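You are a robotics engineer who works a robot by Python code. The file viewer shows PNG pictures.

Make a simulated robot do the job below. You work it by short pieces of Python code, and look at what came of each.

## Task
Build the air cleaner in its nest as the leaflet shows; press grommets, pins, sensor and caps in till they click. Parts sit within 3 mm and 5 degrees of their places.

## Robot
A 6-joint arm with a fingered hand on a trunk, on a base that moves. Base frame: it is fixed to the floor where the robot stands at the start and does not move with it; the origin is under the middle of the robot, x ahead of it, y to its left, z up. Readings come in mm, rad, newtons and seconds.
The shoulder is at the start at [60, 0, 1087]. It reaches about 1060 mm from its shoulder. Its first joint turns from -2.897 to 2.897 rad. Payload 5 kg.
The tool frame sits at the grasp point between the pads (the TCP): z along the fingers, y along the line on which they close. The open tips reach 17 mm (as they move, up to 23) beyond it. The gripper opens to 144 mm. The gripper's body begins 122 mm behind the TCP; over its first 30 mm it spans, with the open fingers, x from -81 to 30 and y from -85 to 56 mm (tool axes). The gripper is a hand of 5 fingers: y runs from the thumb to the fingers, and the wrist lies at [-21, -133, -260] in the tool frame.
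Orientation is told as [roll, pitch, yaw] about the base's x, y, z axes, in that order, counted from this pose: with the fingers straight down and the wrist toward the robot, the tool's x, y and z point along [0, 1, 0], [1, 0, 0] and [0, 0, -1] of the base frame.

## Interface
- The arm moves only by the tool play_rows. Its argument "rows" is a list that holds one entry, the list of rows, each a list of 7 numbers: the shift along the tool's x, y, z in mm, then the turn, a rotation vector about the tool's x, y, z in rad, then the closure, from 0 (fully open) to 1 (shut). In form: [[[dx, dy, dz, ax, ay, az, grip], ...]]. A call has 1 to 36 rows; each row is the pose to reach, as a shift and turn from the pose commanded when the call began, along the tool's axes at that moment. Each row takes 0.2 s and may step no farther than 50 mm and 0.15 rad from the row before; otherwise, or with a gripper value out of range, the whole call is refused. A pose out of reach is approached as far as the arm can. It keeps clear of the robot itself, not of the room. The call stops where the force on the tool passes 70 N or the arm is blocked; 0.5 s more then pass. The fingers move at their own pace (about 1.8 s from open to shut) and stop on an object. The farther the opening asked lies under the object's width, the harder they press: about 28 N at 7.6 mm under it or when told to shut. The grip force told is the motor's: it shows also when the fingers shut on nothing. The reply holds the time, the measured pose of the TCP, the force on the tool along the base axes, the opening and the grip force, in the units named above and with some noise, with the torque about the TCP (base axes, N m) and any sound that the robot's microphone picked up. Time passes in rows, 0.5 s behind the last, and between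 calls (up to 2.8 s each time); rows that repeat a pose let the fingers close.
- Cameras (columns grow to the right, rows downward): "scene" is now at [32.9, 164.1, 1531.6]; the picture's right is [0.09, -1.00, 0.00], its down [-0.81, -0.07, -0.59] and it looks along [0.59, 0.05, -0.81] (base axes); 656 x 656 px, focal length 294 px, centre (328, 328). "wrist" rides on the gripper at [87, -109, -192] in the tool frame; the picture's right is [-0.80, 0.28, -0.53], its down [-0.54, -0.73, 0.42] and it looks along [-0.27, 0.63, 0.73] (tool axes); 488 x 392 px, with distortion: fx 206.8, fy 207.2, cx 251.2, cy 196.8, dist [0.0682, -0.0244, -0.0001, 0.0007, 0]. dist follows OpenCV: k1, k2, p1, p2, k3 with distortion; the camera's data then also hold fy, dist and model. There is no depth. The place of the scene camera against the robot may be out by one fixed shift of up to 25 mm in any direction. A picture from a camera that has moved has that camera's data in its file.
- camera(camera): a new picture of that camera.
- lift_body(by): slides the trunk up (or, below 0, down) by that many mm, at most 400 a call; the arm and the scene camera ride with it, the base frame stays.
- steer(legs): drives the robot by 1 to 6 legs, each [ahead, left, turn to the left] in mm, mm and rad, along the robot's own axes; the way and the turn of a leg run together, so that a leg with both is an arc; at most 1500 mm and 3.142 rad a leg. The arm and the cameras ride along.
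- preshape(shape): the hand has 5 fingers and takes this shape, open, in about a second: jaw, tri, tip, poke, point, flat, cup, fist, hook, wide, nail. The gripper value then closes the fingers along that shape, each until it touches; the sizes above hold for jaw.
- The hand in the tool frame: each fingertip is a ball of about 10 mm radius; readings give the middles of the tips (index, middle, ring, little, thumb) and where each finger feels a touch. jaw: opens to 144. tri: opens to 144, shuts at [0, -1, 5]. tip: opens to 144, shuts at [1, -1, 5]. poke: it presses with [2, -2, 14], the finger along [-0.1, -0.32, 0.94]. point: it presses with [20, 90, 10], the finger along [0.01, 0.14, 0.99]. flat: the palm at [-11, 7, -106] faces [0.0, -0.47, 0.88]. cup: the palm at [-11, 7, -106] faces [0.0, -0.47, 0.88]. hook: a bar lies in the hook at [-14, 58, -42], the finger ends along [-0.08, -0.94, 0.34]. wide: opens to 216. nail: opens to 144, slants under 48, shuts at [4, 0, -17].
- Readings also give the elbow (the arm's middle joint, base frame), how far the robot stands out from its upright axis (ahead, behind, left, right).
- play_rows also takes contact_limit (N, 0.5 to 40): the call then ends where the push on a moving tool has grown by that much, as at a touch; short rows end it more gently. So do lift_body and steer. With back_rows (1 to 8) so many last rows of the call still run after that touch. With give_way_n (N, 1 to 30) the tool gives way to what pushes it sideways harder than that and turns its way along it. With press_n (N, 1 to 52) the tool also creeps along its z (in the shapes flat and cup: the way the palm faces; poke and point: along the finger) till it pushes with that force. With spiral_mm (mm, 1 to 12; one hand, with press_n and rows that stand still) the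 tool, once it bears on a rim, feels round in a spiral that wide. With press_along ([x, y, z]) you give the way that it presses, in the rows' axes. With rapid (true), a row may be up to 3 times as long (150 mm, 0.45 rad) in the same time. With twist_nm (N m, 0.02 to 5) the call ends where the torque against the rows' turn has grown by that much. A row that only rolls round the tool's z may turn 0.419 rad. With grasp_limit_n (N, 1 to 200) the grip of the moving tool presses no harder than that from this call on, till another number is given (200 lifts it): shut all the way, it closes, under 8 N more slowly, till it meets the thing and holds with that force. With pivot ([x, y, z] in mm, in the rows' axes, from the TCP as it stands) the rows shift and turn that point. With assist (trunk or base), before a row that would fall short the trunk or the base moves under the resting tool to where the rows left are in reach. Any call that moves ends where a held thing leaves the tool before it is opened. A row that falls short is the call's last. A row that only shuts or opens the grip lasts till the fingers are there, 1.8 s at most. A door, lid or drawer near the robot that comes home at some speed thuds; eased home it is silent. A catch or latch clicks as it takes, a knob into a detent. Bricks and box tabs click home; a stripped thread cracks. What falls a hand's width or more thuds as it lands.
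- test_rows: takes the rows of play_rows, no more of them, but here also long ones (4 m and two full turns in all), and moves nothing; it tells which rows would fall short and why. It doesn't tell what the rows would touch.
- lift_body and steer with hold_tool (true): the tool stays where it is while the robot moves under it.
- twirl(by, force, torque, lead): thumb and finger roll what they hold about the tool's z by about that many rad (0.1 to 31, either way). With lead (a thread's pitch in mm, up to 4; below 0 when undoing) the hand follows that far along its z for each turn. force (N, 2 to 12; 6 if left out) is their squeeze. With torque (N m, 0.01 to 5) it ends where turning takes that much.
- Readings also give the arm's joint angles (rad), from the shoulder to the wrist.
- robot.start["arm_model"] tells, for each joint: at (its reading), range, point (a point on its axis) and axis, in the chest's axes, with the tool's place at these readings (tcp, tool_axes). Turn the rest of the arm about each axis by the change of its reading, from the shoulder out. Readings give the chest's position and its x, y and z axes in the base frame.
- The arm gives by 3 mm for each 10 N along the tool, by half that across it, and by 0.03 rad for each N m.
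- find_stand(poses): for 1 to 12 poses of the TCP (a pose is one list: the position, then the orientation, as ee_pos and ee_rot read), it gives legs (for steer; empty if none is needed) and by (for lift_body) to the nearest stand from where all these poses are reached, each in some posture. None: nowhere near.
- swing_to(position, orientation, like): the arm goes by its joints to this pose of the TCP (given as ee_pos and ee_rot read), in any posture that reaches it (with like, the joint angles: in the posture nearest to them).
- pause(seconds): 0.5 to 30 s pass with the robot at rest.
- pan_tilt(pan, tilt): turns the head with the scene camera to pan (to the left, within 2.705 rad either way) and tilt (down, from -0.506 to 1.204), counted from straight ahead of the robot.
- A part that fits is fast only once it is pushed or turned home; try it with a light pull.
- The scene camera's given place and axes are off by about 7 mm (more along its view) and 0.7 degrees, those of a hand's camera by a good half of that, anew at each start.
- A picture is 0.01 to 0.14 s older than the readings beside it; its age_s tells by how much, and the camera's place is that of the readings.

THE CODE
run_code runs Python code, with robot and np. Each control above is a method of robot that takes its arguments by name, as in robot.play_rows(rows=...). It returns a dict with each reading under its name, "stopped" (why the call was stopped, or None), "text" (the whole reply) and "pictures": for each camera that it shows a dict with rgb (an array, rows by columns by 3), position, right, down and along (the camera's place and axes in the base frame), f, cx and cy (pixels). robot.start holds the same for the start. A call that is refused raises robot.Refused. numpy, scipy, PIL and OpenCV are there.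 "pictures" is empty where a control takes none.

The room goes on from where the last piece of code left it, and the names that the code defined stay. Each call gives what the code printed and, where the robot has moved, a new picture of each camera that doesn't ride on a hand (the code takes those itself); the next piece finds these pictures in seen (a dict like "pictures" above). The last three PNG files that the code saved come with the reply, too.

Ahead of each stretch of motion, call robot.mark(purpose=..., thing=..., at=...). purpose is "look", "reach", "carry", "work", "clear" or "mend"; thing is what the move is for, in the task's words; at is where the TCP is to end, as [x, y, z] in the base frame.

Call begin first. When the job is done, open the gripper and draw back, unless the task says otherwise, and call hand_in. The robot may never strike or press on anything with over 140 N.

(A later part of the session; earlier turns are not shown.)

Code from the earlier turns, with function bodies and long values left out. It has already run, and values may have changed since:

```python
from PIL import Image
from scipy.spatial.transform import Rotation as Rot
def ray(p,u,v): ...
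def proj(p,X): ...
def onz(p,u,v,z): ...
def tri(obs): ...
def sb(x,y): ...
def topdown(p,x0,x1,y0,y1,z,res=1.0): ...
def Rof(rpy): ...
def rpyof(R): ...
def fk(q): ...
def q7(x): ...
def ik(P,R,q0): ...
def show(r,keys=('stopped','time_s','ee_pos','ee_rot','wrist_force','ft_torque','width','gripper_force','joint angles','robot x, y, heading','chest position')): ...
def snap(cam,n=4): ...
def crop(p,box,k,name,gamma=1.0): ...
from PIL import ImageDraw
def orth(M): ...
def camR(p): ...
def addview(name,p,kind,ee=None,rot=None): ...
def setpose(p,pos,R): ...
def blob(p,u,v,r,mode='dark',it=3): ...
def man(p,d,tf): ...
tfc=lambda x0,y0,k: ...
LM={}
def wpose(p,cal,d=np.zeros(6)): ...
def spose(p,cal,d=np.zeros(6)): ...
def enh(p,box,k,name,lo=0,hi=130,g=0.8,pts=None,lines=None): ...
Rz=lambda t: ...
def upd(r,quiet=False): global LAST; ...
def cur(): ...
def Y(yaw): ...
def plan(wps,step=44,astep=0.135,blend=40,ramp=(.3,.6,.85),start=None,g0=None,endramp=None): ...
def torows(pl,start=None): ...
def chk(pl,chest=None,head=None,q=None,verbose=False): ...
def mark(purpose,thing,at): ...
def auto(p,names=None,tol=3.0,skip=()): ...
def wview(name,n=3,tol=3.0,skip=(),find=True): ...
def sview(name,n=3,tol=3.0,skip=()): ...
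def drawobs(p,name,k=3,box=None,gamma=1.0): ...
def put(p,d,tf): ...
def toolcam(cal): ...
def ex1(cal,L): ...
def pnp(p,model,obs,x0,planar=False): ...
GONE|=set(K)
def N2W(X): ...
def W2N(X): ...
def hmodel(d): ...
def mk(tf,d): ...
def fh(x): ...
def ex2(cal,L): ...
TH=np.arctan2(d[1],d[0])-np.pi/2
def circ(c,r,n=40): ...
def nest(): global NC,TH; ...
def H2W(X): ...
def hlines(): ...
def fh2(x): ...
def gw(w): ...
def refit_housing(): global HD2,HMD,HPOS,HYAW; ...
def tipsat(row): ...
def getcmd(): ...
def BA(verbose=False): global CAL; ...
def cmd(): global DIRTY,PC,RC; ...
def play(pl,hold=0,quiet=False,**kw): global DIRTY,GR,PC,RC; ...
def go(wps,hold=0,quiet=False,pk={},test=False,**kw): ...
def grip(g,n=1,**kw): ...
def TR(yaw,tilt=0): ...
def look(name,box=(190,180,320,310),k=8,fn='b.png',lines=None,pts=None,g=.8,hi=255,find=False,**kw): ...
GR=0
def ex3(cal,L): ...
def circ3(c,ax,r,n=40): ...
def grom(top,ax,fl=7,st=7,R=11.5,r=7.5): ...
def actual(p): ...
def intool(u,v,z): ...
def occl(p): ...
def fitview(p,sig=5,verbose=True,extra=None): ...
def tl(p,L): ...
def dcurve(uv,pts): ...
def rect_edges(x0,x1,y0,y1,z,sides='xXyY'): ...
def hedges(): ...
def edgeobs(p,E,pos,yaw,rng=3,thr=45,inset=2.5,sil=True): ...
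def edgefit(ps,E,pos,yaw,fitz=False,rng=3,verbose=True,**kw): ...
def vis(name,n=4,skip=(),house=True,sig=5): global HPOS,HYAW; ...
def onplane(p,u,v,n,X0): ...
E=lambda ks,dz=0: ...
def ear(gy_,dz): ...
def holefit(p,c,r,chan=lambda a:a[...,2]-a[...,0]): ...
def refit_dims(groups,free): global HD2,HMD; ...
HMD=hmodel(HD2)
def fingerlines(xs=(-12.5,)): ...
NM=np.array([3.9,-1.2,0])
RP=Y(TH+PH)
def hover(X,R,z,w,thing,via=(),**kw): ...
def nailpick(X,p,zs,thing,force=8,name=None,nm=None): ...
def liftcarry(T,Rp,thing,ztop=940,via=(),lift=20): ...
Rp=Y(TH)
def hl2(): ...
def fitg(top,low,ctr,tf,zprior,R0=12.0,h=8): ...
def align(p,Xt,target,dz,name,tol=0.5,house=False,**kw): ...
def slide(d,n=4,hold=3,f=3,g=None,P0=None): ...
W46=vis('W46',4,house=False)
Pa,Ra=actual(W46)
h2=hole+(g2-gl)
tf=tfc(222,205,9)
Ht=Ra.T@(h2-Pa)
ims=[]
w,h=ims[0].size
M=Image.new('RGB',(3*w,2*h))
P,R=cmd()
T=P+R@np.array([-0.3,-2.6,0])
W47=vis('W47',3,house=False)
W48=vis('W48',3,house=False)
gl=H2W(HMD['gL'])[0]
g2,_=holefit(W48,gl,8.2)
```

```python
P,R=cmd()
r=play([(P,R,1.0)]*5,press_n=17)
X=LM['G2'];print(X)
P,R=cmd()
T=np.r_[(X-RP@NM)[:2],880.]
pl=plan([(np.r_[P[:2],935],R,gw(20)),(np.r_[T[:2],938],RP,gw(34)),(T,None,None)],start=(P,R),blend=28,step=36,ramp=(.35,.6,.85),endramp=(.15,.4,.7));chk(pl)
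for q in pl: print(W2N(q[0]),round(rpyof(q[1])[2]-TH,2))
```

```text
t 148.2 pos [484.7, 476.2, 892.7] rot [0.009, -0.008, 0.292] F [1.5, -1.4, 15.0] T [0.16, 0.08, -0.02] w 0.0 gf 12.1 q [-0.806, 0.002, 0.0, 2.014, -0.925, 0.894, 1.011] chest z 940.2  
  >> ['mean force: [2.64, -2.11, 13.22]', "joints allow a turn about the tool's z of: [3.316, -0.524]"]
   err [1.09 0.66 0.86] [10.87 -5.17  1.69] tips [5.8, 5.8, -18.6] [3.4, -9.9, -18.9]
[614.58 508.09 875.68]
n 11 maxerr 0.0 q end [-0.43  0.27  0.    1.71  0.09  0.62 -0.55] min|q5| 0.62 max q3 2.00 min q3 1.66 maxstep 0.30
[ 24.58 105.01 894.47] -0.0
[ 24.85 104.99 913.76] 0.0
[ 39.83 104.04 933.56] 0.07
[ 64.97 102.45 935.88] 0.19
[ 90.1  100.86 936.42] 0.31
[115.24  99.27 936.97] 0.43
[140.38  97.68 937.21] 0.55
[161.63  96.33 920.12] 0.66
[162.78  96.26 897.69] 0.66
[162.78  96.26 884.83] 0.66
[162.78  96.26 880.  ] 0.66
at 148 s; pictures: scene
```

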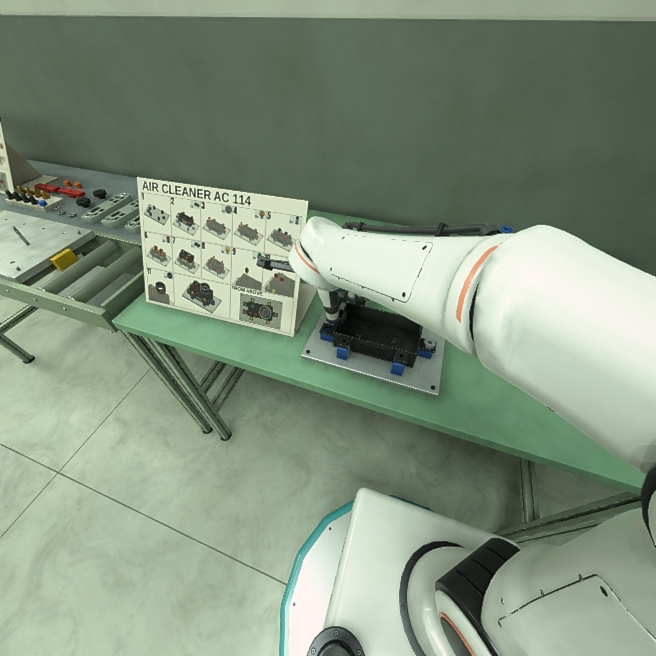

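```python
mark('reach','grommet',T)
play(pl,hold=1)
W49=vis('W49',4,house=False);Pa,Ra=actual(W49);print(Ra.T@(X-Pa))
enh(W49,(190,170,310,290),8,'a.png',0,255,1,pts=[X])
```

```text
t 150.8 pos [618.6, 505.6, 880.8] rot [-0.003, 0.002, 0.953] F [0.0, 0.2, 1.2] T [0.02, 0.02, 0.02] w 32.5 gf 0.1 q [-0.435, 0.265, 0.0, 1.719, 0.087, 0.625, -0.545] chest z 940.1  
  >> ["joints allow a turn about the tool's z of: [0.0, -1.745]"]
   err [ 0.15 -1.21  0.8 ] [-3.37 -1.29 -0.68] tips [3.0, 27.2, -16.3] [2.4, -28.0, -17.9]
W49 ['NFL', 'H1L', 'H2L', 'P1', 'P4'] d [-0.62  0.73  0.02] [ 0.51 -0.07  1.22] rms 0.13 bad [] actual-cmd [-0.48 -0.49  0.82]
[ 3.81 -0.51  5.13]
at 151 s; pictures: scene, a.png
```

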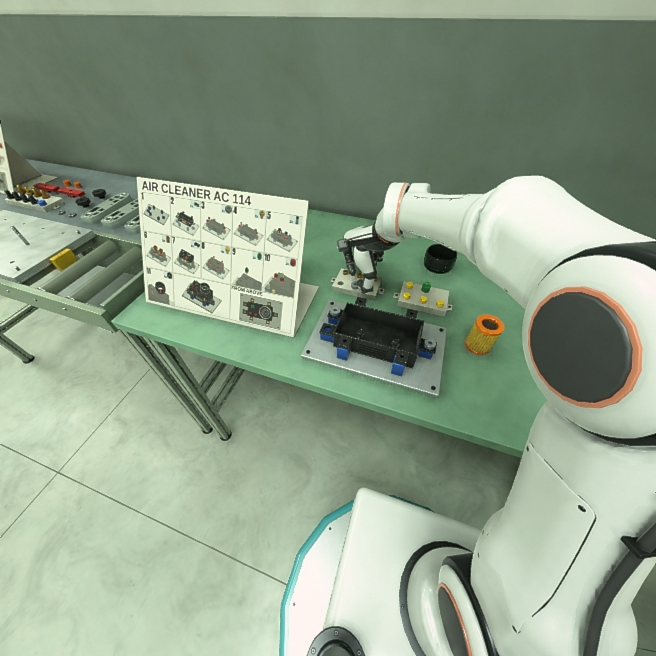

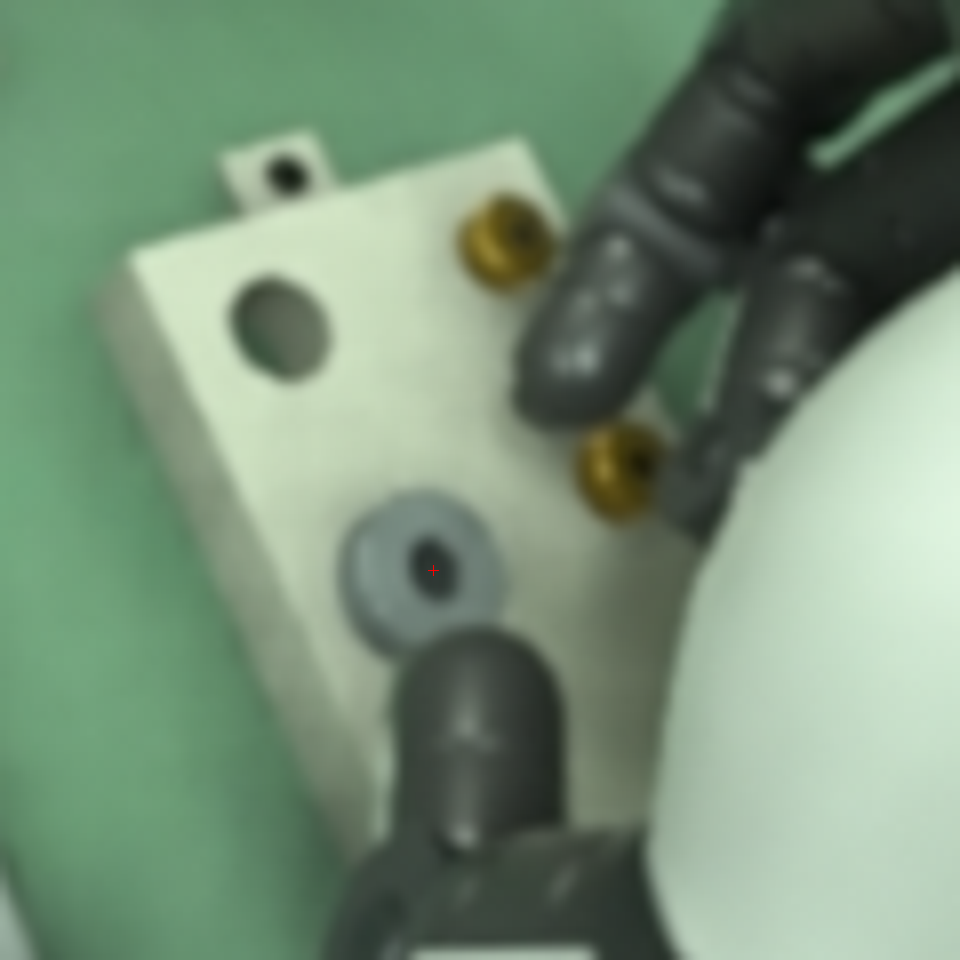

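```python
nailpick(X,W49,867.6,'grommet',force=8,nm=np.array([4.2,-2.6,0]))
W50=vis('W50',4,house=False,skip=['G2']);Pa,Ra=actual(W50);print(Ra.T@(X-Pa))
enh(W50,(222,205,282,265),12,'a.png',0,255,1,pts=[X])
```

```text
t 154.5 pos [619.8, 509.7, 861.1] rot [-0.001, 0.002, 0.953] F [0.7, -0.8, 3.1] T [-0.03, 0.04, 0.03] w 15.2 gf 8.3 q [-0.436, 0.29, 0.0, 1.737, 0.119, 0.576, -0.552] chest z 940.1  
  >> ['mean force: [0.54, 0.04, 2.81]', 'touch: [[5.3, 8.4, -14.3], -, -, -, [3.6, -15.2, -14.8]]', "joints allow a turn about the tool's z of: [0.0, -1.745]"]
   err [-0.19  1.42 -4.1 ] [-2.21  0.34 -0.68] tips [4.6, 15.3, -15.4] [3.1, -24.1, -17.6]
W50 ['NFL', 'H1L', 'H2L', 'P4'] d [-0.69 -1.31 -0.08] [-0.15 -0.27  2.1 ] rms 0.14 bad [] actual-cmd [-0.62  0.47  1.16]
[  3.52  -2.9  -14.65]
at 155 s; pictures: scene, a.png
```

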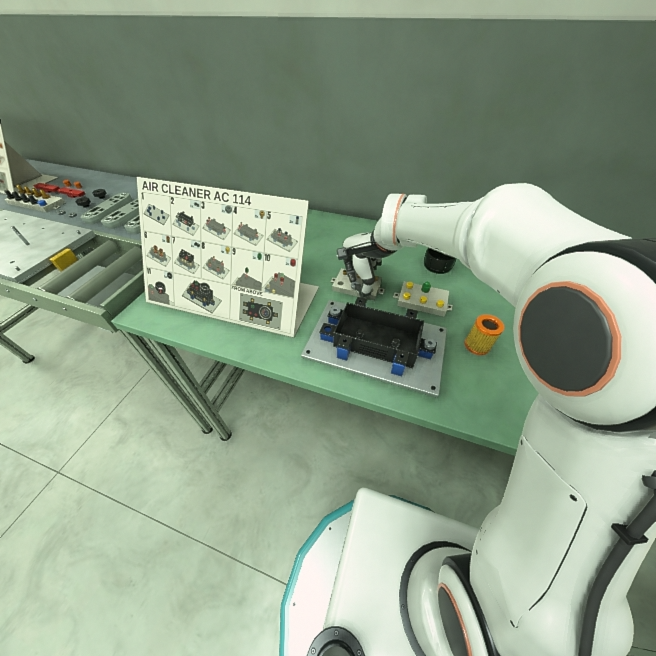

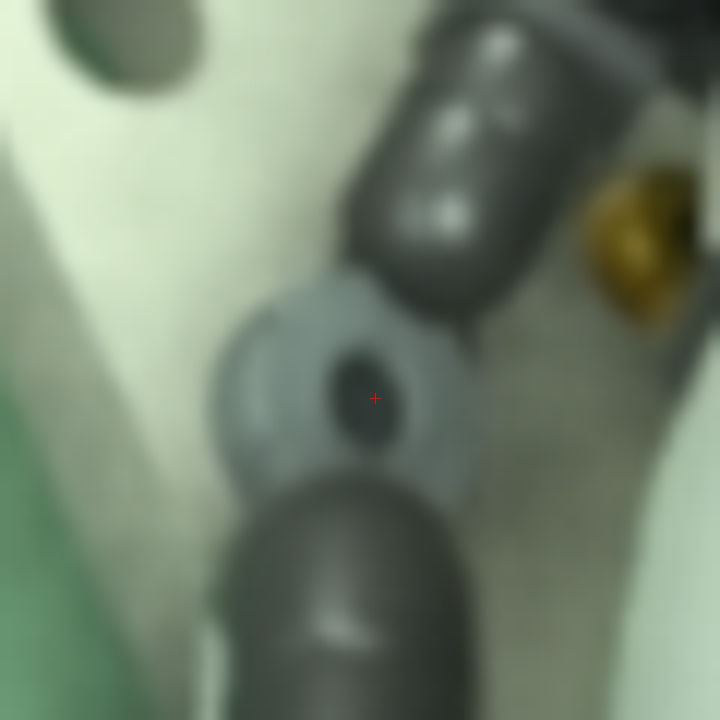

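```python
GONE.add('G2')
hole=gl+np.array([1.4,.95,0]);Gt=np.array([4.2,-3.1,0])
T=np.r_[(hole-Rp@Gt)[:2],894.5]
liftcarry(T,Rp,'grommet',ztop=938)
W51=vis('W51',5,house=False);Pa,Ra=actual(W51);print(Ra.T@(hole-Pa))
enh(W51,(205,180,305,280),10,'a.png',0,140,.8,lines=[circ(hole,8.2)])
```

```text
n 14 maxerr 0.0 q end [-0.89 -0.08  0.    2.1  -0.96  0.97  1.07] min|q5| 0.58 max q3 2.10 min q3 1.67 maxstep 0.33
t 157.9 pos [433.9, 463.3, 894.6] rot [0.003, 0.002, 0.292] F [-0.6, -0.5, -0.1] T [0.02, -0.03, -0.04] w 14.7 gf 8.2 q [-0.904, -0.084, 0.0, 2.094, -0.96, 0.974, 1.068] chest z 940.4  
  >> ['touch: [[4.8, 7.0, -15.0], -, -, -, [2.4, -15.1, -13.9]]', "joints allow a turn about the tool's z of: [3.142, -0.524]"]
   err [-3.03  0.37  0.1 ] [2.3  2.78 1.54] tips [4.6, 15.3, -15.4] [3.1, -24.1, -17.6]
W51 ['NFL', 'NNL', 'NNR', 'H1L', 'B1', 'B2'] d [0.38 0.7  0.31] [-1.31 -0.21 -0.07] rms 0.24 bad [] actual-cmd [-2.65  1.07  0.41]
[ 2.41 -0.86  3.83]
at 158 s; pictures: scene, a.png
```

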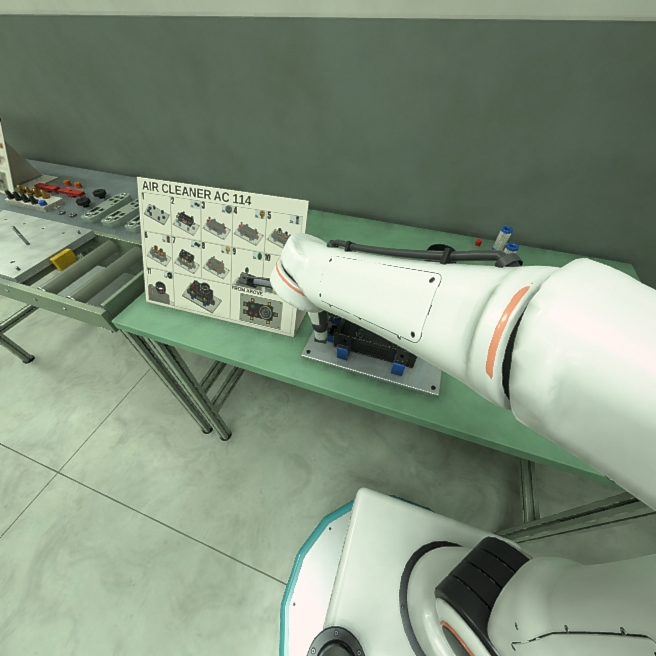

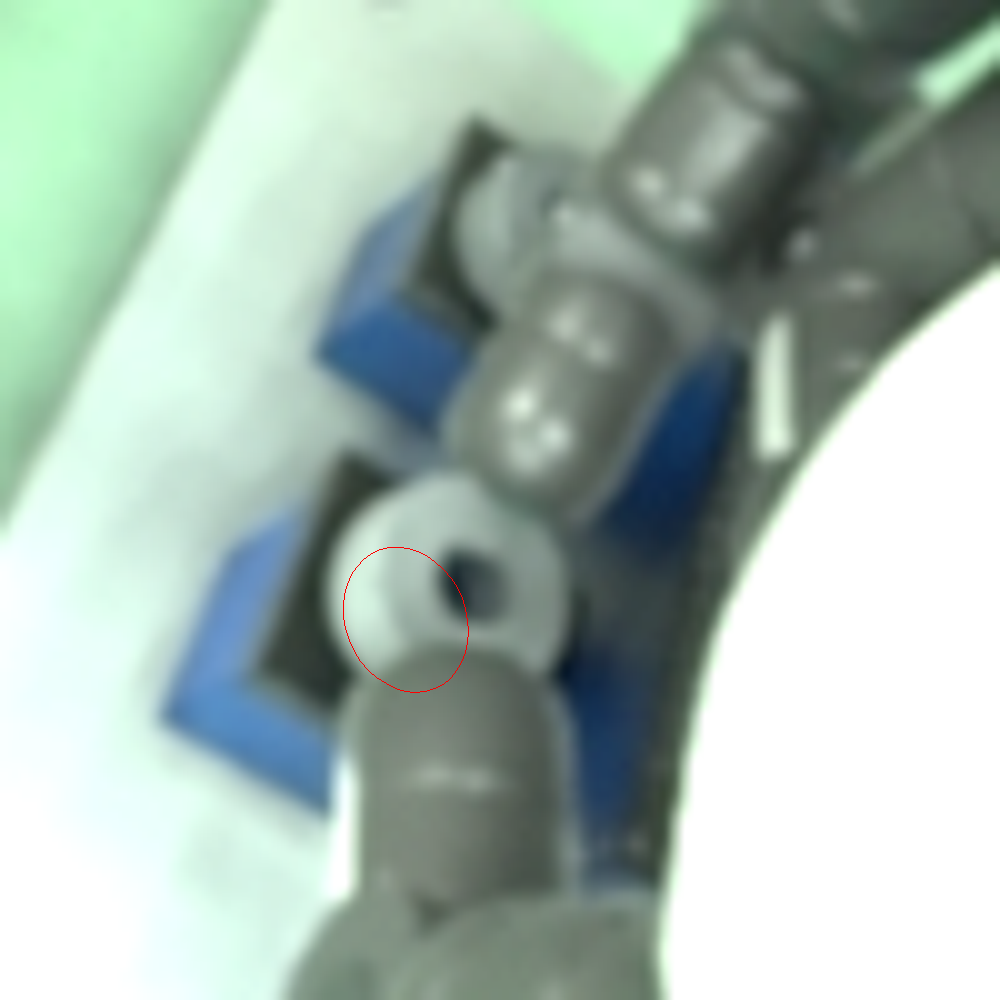

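```python
enh(W51,(230,220,270,255),25,'b.png',50,140,1)
tf=tfc(205,180,10)
x=fitg([(403,510),(388,550),(391,590),(406,625),(565,570),(570,610),(561,650),(440,476),(470,478)],[(329,590),(336,545),(360,510),(336,630),(356,665)],(472,585),tf,-14.7)
ax=np.array([x[3],x[4],1]);ax/=np.linalg.norm(ax);print('bottom',x[:3]+14.5*ax)
enh(W51,(230,220,270,255),25,'a.png',0,140,.8,lines=tl(W51,grom(x[:3],ax,8,6.5,x[5],7.75)))
```

```text
[  4.12  -3.81 -14.72   0.12  -0.06  12.36] [ 0.66  0.35  0.44  0.83  0.81  0.65  0.17  0.22  0.33  0.75  0.66  0.4   0.69  0.21  0.69  0.22 -0.06  0.6   0.41 -0.19]
bottom [ 5.9  -4.62 -0.35]
at 158 s; pictures: b.png, a.png
```

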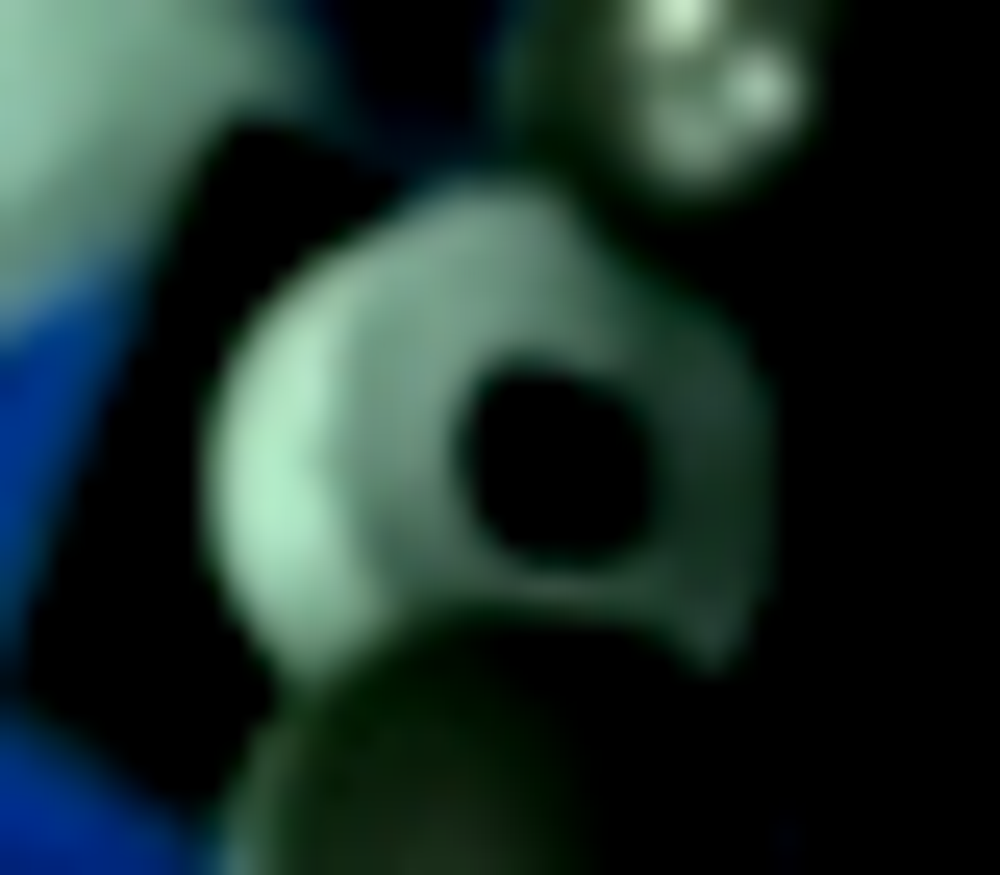

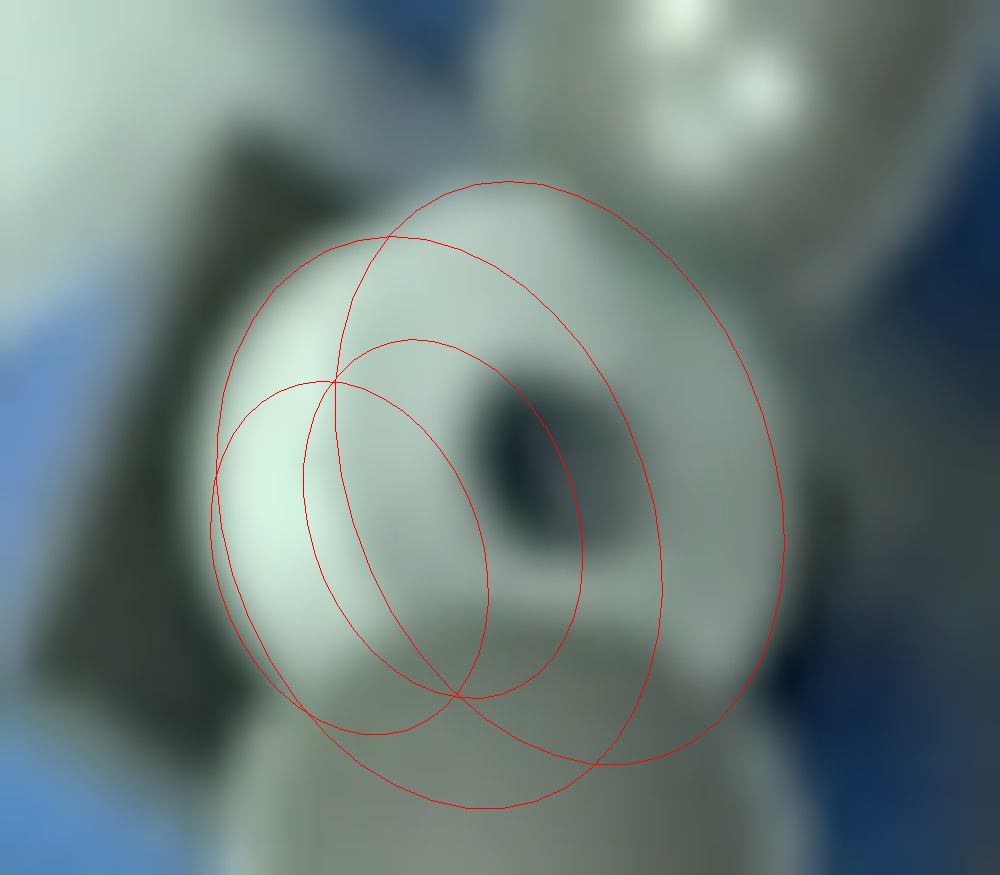

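```python
def tiltR(R,d,th):
    """lean so that the side toward horizontal world direction d gets low"""
    d=np.array([d[0],d[1],0.]);d/=np.linalg.norm(d);return Rot.from_rotvec(np.cross([0,0,1],d)*th).as_matrix()@R
Sb=np.array([4.2,-3.6,-0.2]);dd=-Rp[:,1];th=np.radians(12)
Rt=tiltR(Rp,dd,th);print((Rt@[0,-10,0]))
P,R=cmd();e=Pa-P;print(e)
S0=P+R@Sb;S1=hole-1.5*dd+[0,0,3.0]-e*[.5,.5,1]
pl=[]
for t in (.3,.7,1): 
    Ri=tiltR(Rp,dd,th*t);pl.append((S0+(S1-S0)*t-Ri@Sb,Ri,GR))
chk(pl);print(robot.test_rows(rows=[torows(pl,cmd())])['text'].split('\n')[0])
mark('carry','grommet',pl[-1][0]);play(pl,hold=1)
W52=vis('W52',5,house=False);Pa,Ra=actual(W52);print('stem-hole',Rp.T@(Pa+Ra@Sb-hole))
enh(W52,(205,180,305,280),10,'a.png',0,140,.8,lines=[circ(hole,8.2)]+[H2W([a_,b_])+[1.4,.95,0] for a_,b_,n_ in hedges() if a_[2]<-5])
```

```text
[-9.37 -2.8  -2.08]
[-2.65  1.07  0.41]
n 3 maxerr 0.0 q end [-1.   -0.12  0.    2.22 -1.31  0.97  1.43] min|q5| 0.96 max q3 2.22 min q3 2.13 maxstep 0.15
every row is in reach
t 159.0 pos [438.1, 463.6, 894.0] rot [-0.001, -0.209, 0.292] F [-0.6, -0.2, 0.8] T [0.03, 0.0, -0.02] w 14.7 gf 8.0 q [-1.007, -0.122, 0.0, 2.224, -1.311, 0.974, 1.429] chest z 940.4  
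  >> ['touch: [[3.9, 7.4, -14.1], -, -, -, [2.8, -15.7, -12.4]]', "joints allow a turn about the tool's z of: [2.967, -0.524]"]
   err [-2.03  0.64 -0.23] [-1.06  0.14  1.34] tips [4.6, 15.3, -15.4] [3.1, -24.1, -17.6]
W52 ['NFL', 'NNL', 'H1L', 'B1', 'B2'] d [-0.36  0.28  0.38] [ 0.09  0.19 -0.42] rms 0.30 bad [] actual-cmd [-2.4   0.93  0.15]
stem-hole [ 0.68  0.58 -2.74]
at 159 s; pictures: scene, a.png
```

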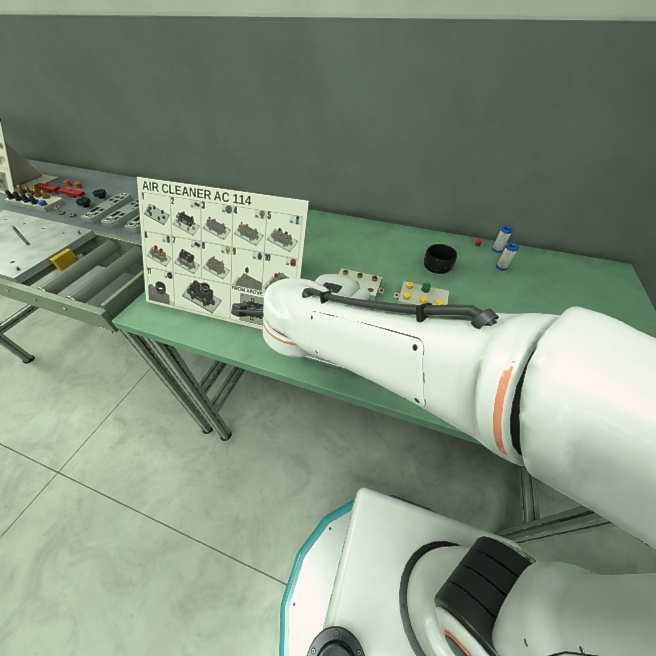

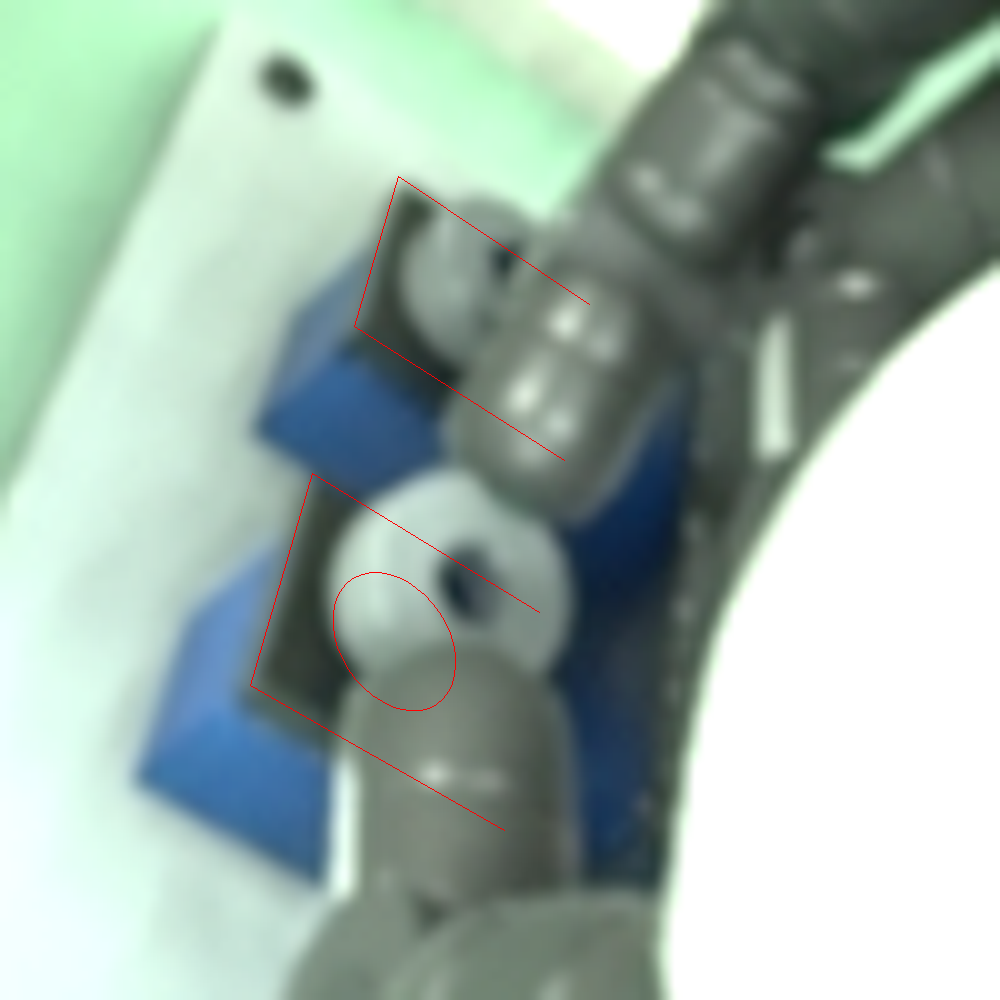

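```python
P,R=cmd()
T=P+Rp@[-0.7,1.2,0.8];mark('work','grommet',T-[0,0,7]+3*dd)
play([(T,R,GR)],quiet=True)
dn=list(R.T@[0,0,-1])
r=play([(T-[0,0,1],R,GR)]*3,press_n=2.5,press_along=dn)
W53=vis('W53',4,house=False);Pa,Ra=actual(W53);print('stem-hole',Rp.T@(Pa+Ra@Sb-hole))
P,R=cmd()
r=play([(P+dd*s,R,GR) for s in (.8,1.6,2.4,3.2,4.0)],hold=2,press_n=2.5,press_along=dn)
W54=vis('W54',4,house=False);Pa,Ra=actual(W54);print('stem-hole',Rp.T@(Pa+Ra@Sb-hole))
M=Image.new('RGB',(1200,600))
for i,p in enumerate((W53,W54)): M.paste(enh(p,(215,205,275,265),10,None,0,140,.8,lines=[circ(hole,8.2)]+[H2W([a_,b_])+[1.4,.95,0] for a_,b_,n_ in hedges() if a_[2]<-5]),(600*i,0))
M.save('a.png')
```

```text
t 160.2 pos [440.1, 462.8, 892.1] rot [-0.001, -0.207, 0.292] F [-0.6, -0.4, 1.7] T [0.01, 0.02, -0.01] w 14.7 gf 8.6 q [-1.0, -0.117, 0.0, 2.225, -1.314, 0.963, 1.436] chest z 940.4  
  >> ['mean force: [-0.24, 0.59, 1.67]', 'touch: [[4.2, 7.3, -14.0], -, -, -, [3.1, -15.9, -13.8]]', "joints allow a turn about the tool's z of: [2.967, -0.524]"]
   err [-1.38  0.17 -0.33] [-1.64  2.06  1.34] tips [4.6, 15.3, -15.4] [3.1, -24.1, -17.6]
W53 ['NFL', 'NNL', 'H1L', 'B1', 'B2'] d [-0.06  0.6  -0.69] [-0.18  0.76 -0.6 ] rms 0.32 bad [] actual-cmd [-1.08  0.26  0.88]
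stem-hole [-0.45  2.64  0.23]
t 162.1 pos [436.5, 461.6, 890.1] rot [0.001, -0.207, 0.292] F [0.3, -0.9, 1.0] T [0.0, 0.01, 0.0] w 14.7 gf 7.9 q [-1.007, -0.12, 0.0, 2.232, -1.316, 0.969, 1.443] chest z 940.4  
  >> ['mean force: [0.74, 0.33, 1.54]', 'touch: [[4.4, 7.7, -14.6], -, -, -, [3.2, -14.7, -14.2]]', "joints allow a turn about the tool's z of: [2.967, -0.524]"]
   err [-0.79 -0.39 -0.43] [0.36 2.76 1.75] tips [4.6, 15.3, -15.4] [2.6, -22.1, -17.8]
W54 ['NFL', 'NNL', 'H1L', 'B1', 'B2'] d [ 0.04  0.71 -0.21] [ 0.09  0.37 -0.14] rms 0.26 bad [] actual-cmd [-0.59  0.22  1.41]
stem-hole [-0.48 -1.02  1.74]
at 162 s; pictures: scene, a.png
```

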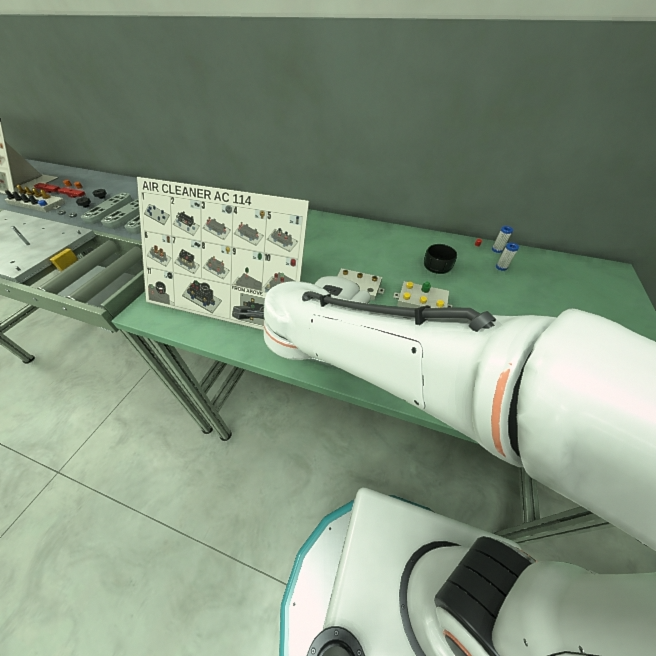

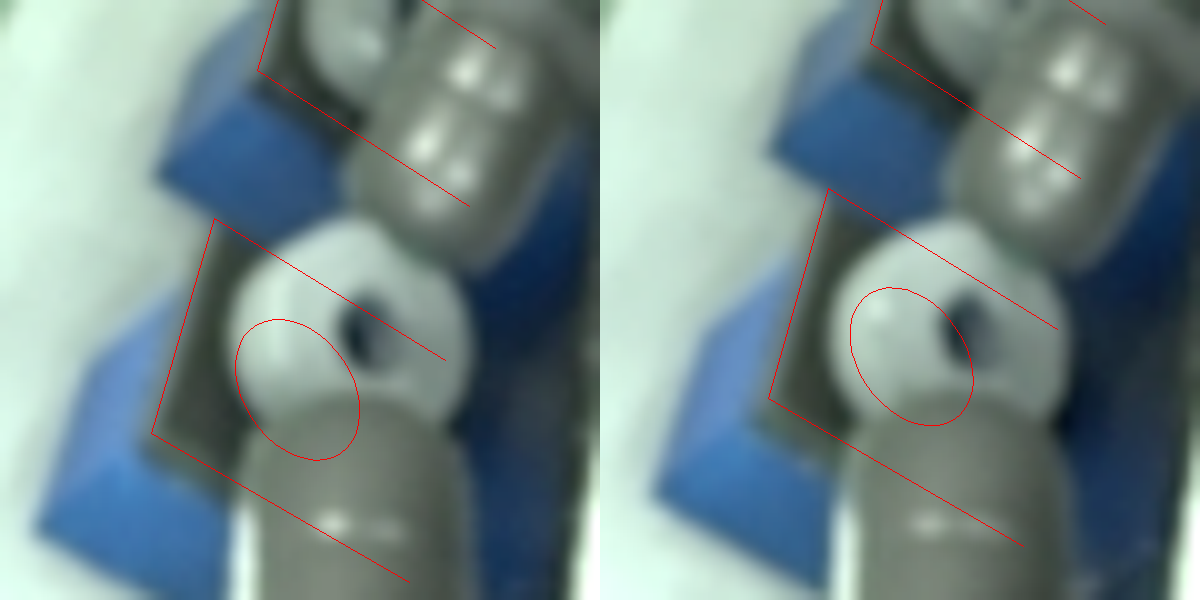

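```python
P,R=cmd();S0=P+R@Sb
pl=[]
for t in (.12,.3,.5,.7,.88,1):
    Ri=tiltR(Rp,dd,th*(1-t));pl.append((S0+dd*min(t*2,1)*.8-Ri@Sb,Ri,GR))
r=play(pl,hold=3,press_n=4,press_along=dn)
W55=vis('W55',4,house=False);Pa,Ra=actual(W55);print('stem-hole',Rp.T@(Pa+Ra@Sb-hole))
enh(W55,(215,205,275,265),12,'a.png',0,140,.8,lines=[circ(hole,8.2)]+[H2W([a_,b_])+[1.4,.95,0] for a_,b_,n_ in hedges() if a_[2]<-5])
```

```text
t 164.1 pos [435.3, 461.3, 888.9] rot [0.002, -0.006, 0.291] F [-0.9, -1.6, 5.6] T [0.11, -0.14, -0.04] w 14.4 gf 5.1 q [-0.902, -0.082, 0.0, 2.112, -0.976, 0.955, 1.098] chest z 940.4  
  >> ['mean force: [-0.87, -0.8, 5.21]', 'touch: [[1.6, 39.1, -16.5], -, -, -, [2.1, -15.4, -12.3]]', "joints allow a turn about the tool's z of: [3.142, -0.524]", 'heard: snap']
   err [-1.09 -0.57  1.18] [ 3.64 -5.17  0.55] tips [4.0, 13.8, -15.6] [1.5, -23.0, -18.0]
W55 ['NFL', 'NNL', 'NNR', 'H1L', 'B1', 'B2'] d [0.42 1.17 0.15] [-0.76  0.1  -0.1 ] rms 0.24 bad [] actual-cmd [-0.55  0.69  2.78]
stem-hole [-0.09 -1.79  1.86]
at 164 s; pictures: scene, a.png
```

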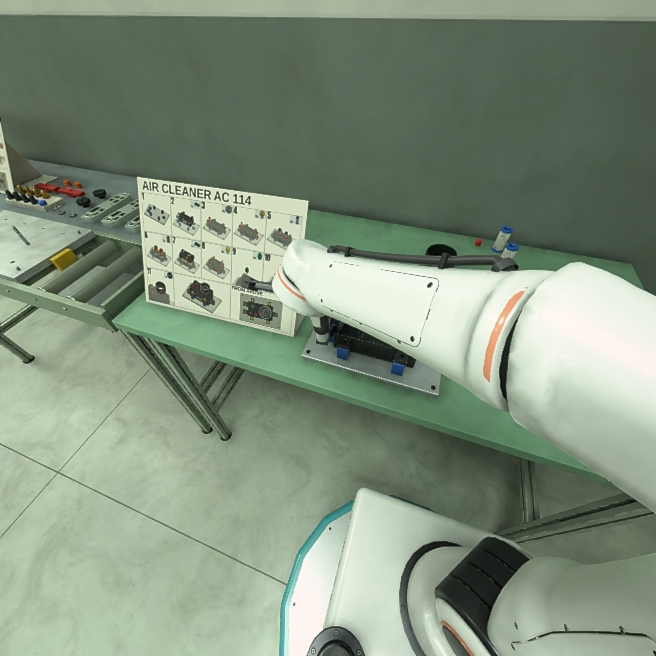

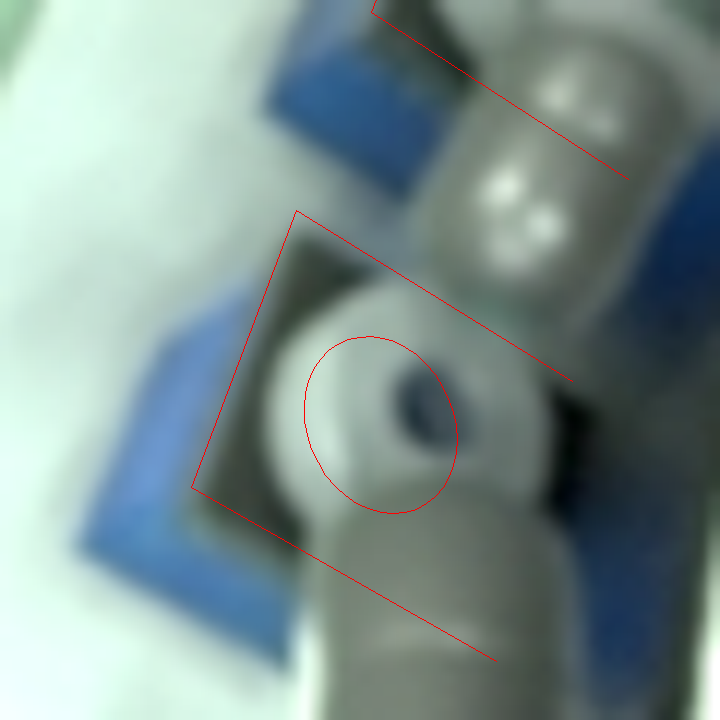

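```python
gr=H2W(HMD['gR'])[0]
M=Image.new('RGB',(1200,1200))
for i,(p,sh) in enumerate(((W51,1),(W52,1),(W54,.3),(W55,0))):
    s=np.array([1.4,.95,0])*sh
    L=[circ(gr+s+[0,0,8],12),circ(gr+s,12),circ(gr+s+[0,0,8],4)]+[H2W([a_,b_])+s for a_,b_,n_ in hedges() if a_[2]<-5]
    u,v=proj(p,gr)[0].astype(int)
    M.paste(enh(p,(u-20,v-20,u+30,v+30),12,None,0,140,.8,lines=L),(600*(i%2),600*(i//2)))
M.save('a.png')
r=robot.camera(camera='wrist');print(r['text'][:900])
```

```text
taken
at 164 s; pictures: a.png
```

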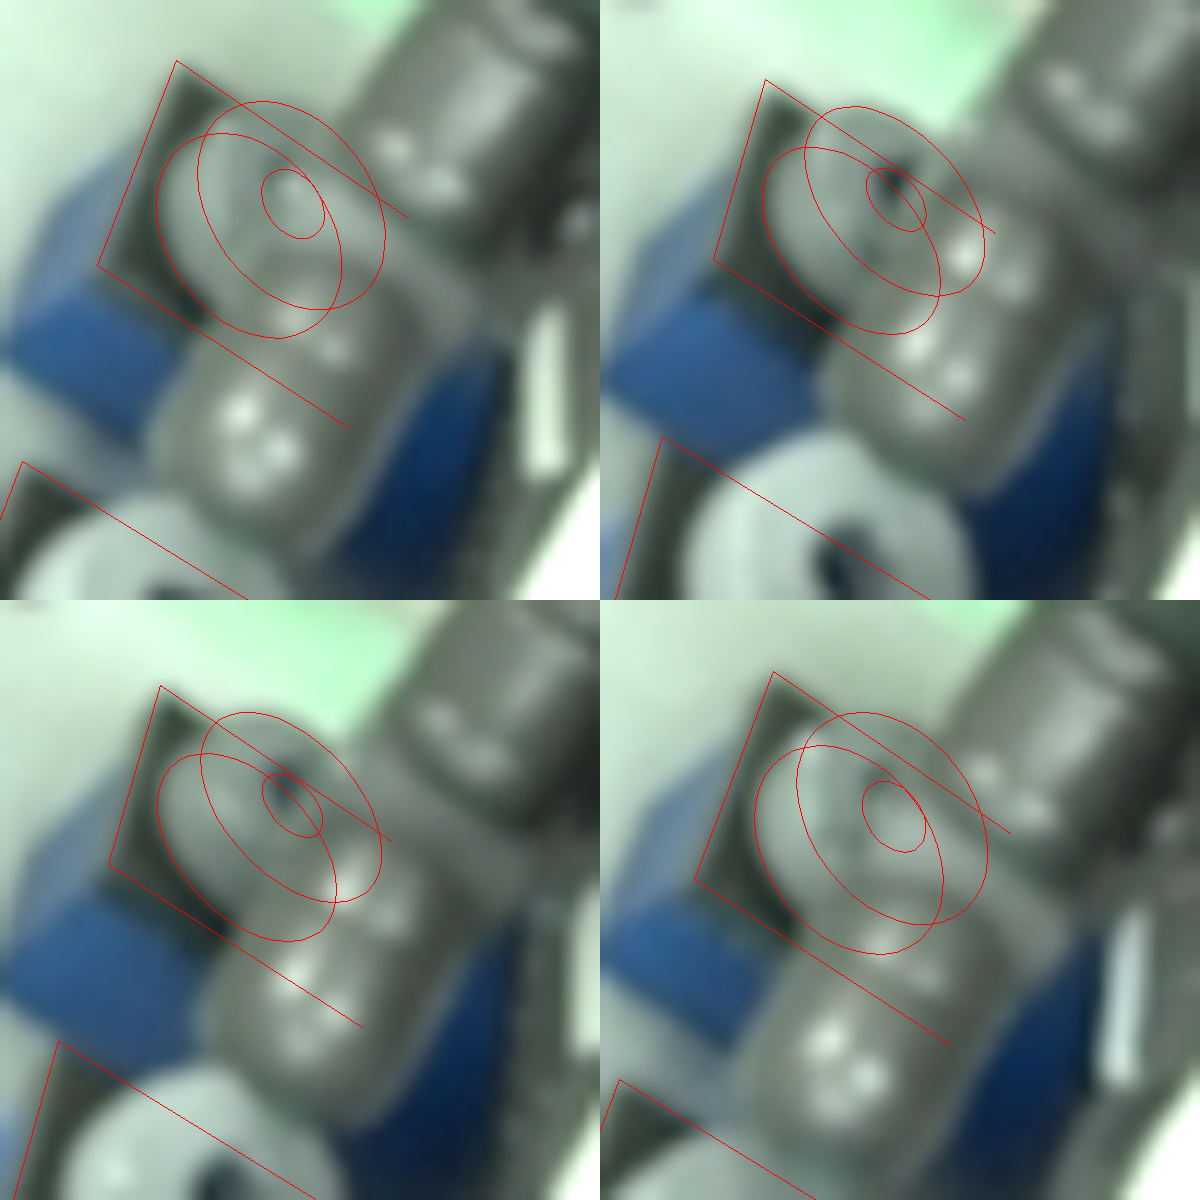

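```python
P,R=cmd();hole=Pa+Ra@np.array([3.6,-2.6,0]);hole[2]=891.09
T=P+Rp@[0,-2.5,0];T[2]=900
mark('work','grommet',np.r_[T[:2],893.6])
play([(P+[0,0,2.5],R,gw(32)),(P+[0,0,7],R,gw(32)),(T,R,gw(32)),(T,R,1.0)],grasp_limit_n=12,quiet=True)
play([(T-[0,0,3],R,1.0),(T-[0,0,6],R,1.0)],hold=4,press_n=16)
W56=vis('W56',3,house=False)
enh(W56,(215,205,275,265),12,'a.png',0,140,.8)
crop(W56,(0,0,488,392),2.2,'b.png')
```

```text
t 168.3 pos [435.2, 461.4, 892.5] rot [0.011, -0.01, 0.291] F [0.1, -3.0, 14.9] T [0.15, 0.02, -0.04] w 0.1 gf 11.6 q [-0.902, -0.089, 0.0, 2.112, -0.969, 0.955, 1.093] chest z 940.3  
  >> ['mean force: [0.74, -3.1, 17.0]', "joints allow a turn about the tool's z of: [3.142, -0.524]"]
   err [ 1.32  0.34 -1.5 ] [13.23 -6.35  0.66] tips [7.7, 4.4, -18.1] [3.1, -10.1, -20.0]
W56 ['NFL', 'NNL', 'NNR', 'H1L', 'B1', 'B2'] d [-0.73  0.89  0.44] [-1.71  0.35 -0.32] rms 0.26 bad [] actual-cmd [0.34 1.15 8.94]
at 168 s; pictures: scene, a.png, b.png
```

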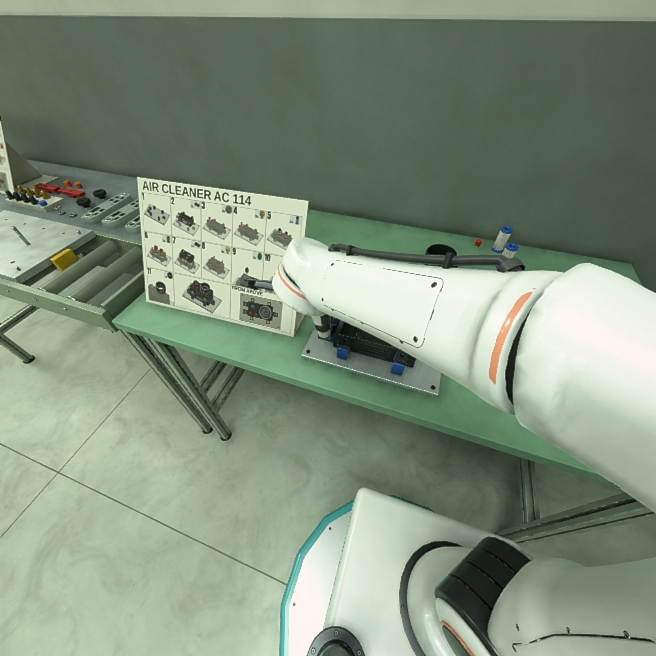

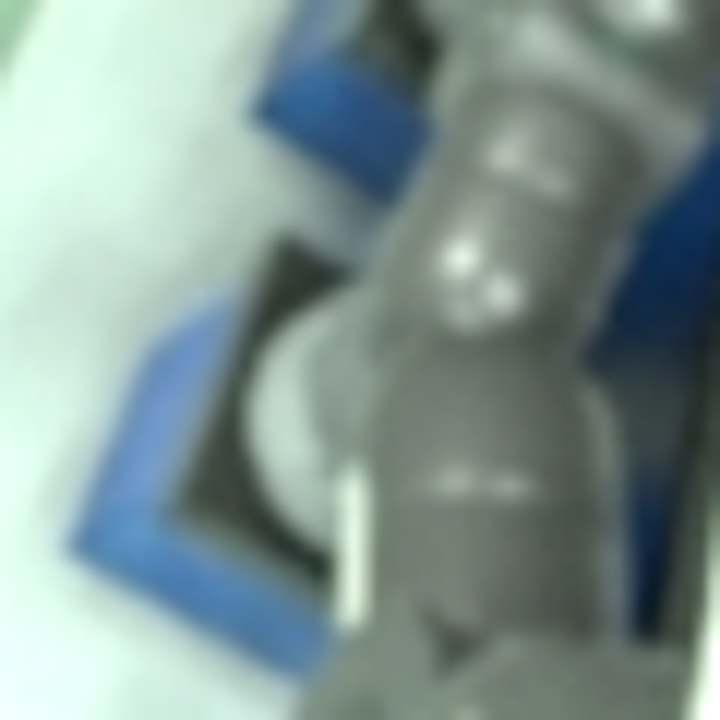

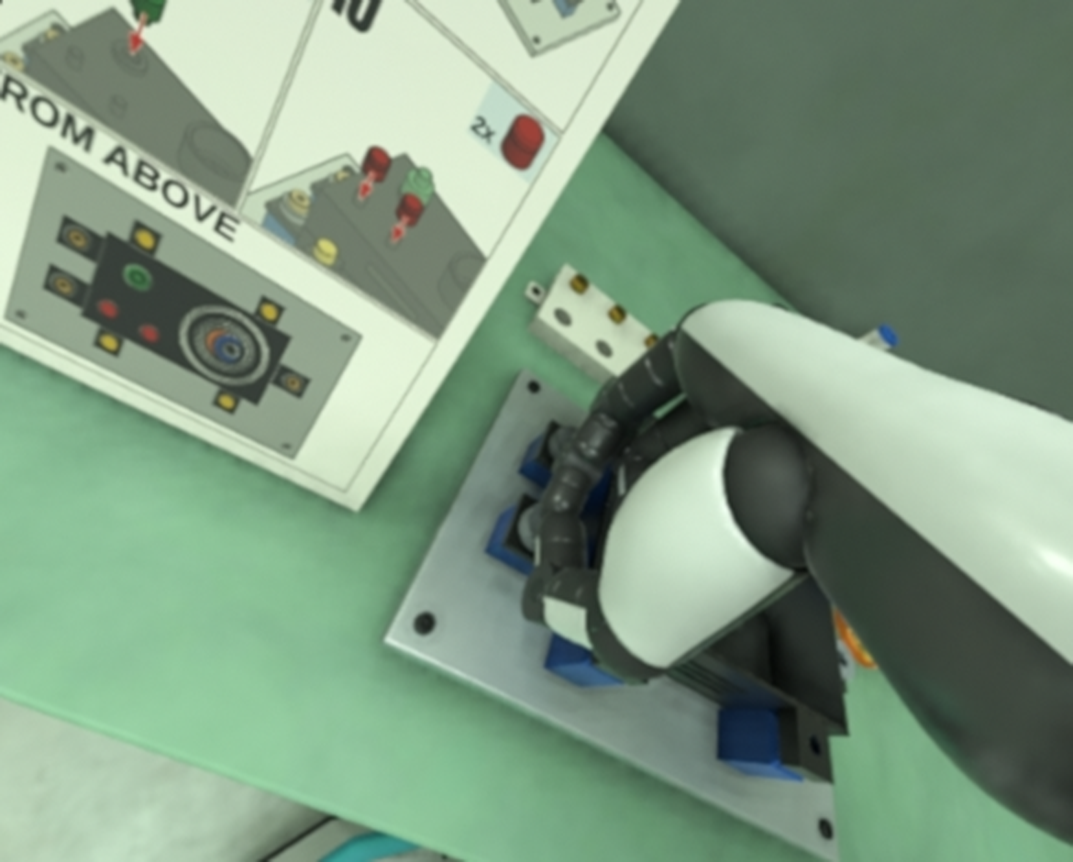

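```python
names=[n for n in ['W%d'%i for i in range(0,57)] if n in globals()]
print(names)
sel=['W8','W9','W10','W11','W12','W13','W14','W15','W16','W17','W35','W49']
M=Image.new('RGB',(4*366,3*294))
for i,n in enumerate(sel):
    if n in globals():
        im=Image.fromarray(globals()[n]['rgb']).resize((366,294));ImageDraw.Draw(im).text((3,3),n,fill='red');M.paste(im,((i%4)*366,(i//4)*294))
M.save('a.png')
```

```text
['W0', 'W1', 'W2', 'W3', 'W4', 'W5', 'W6', 'W7', 'W8', 'W9', 'W10', 'W11', 'W12', 'W13', 'W14', 'W15', 'W16', 'W17', 'W18', 'W19', 'W20', 'W21', 'W22', 'W23', 'W24', 'W25', 'W26', 'W27', 'W28', 'W29', 'W30', 'W31', 'W32', 'W33', 'W34', 'W35', 'W36', 'W37', 'W38', 'W39', 'W40', 'W41', 'W42', 'W43', 'W44', 'W45', 'W46', 'W47', 'W48', 'W49', 'W50', 'W51', 'W52', 'W53', 'W54', 'W55', 'W56']
at 168 s; pictures: a.png
```

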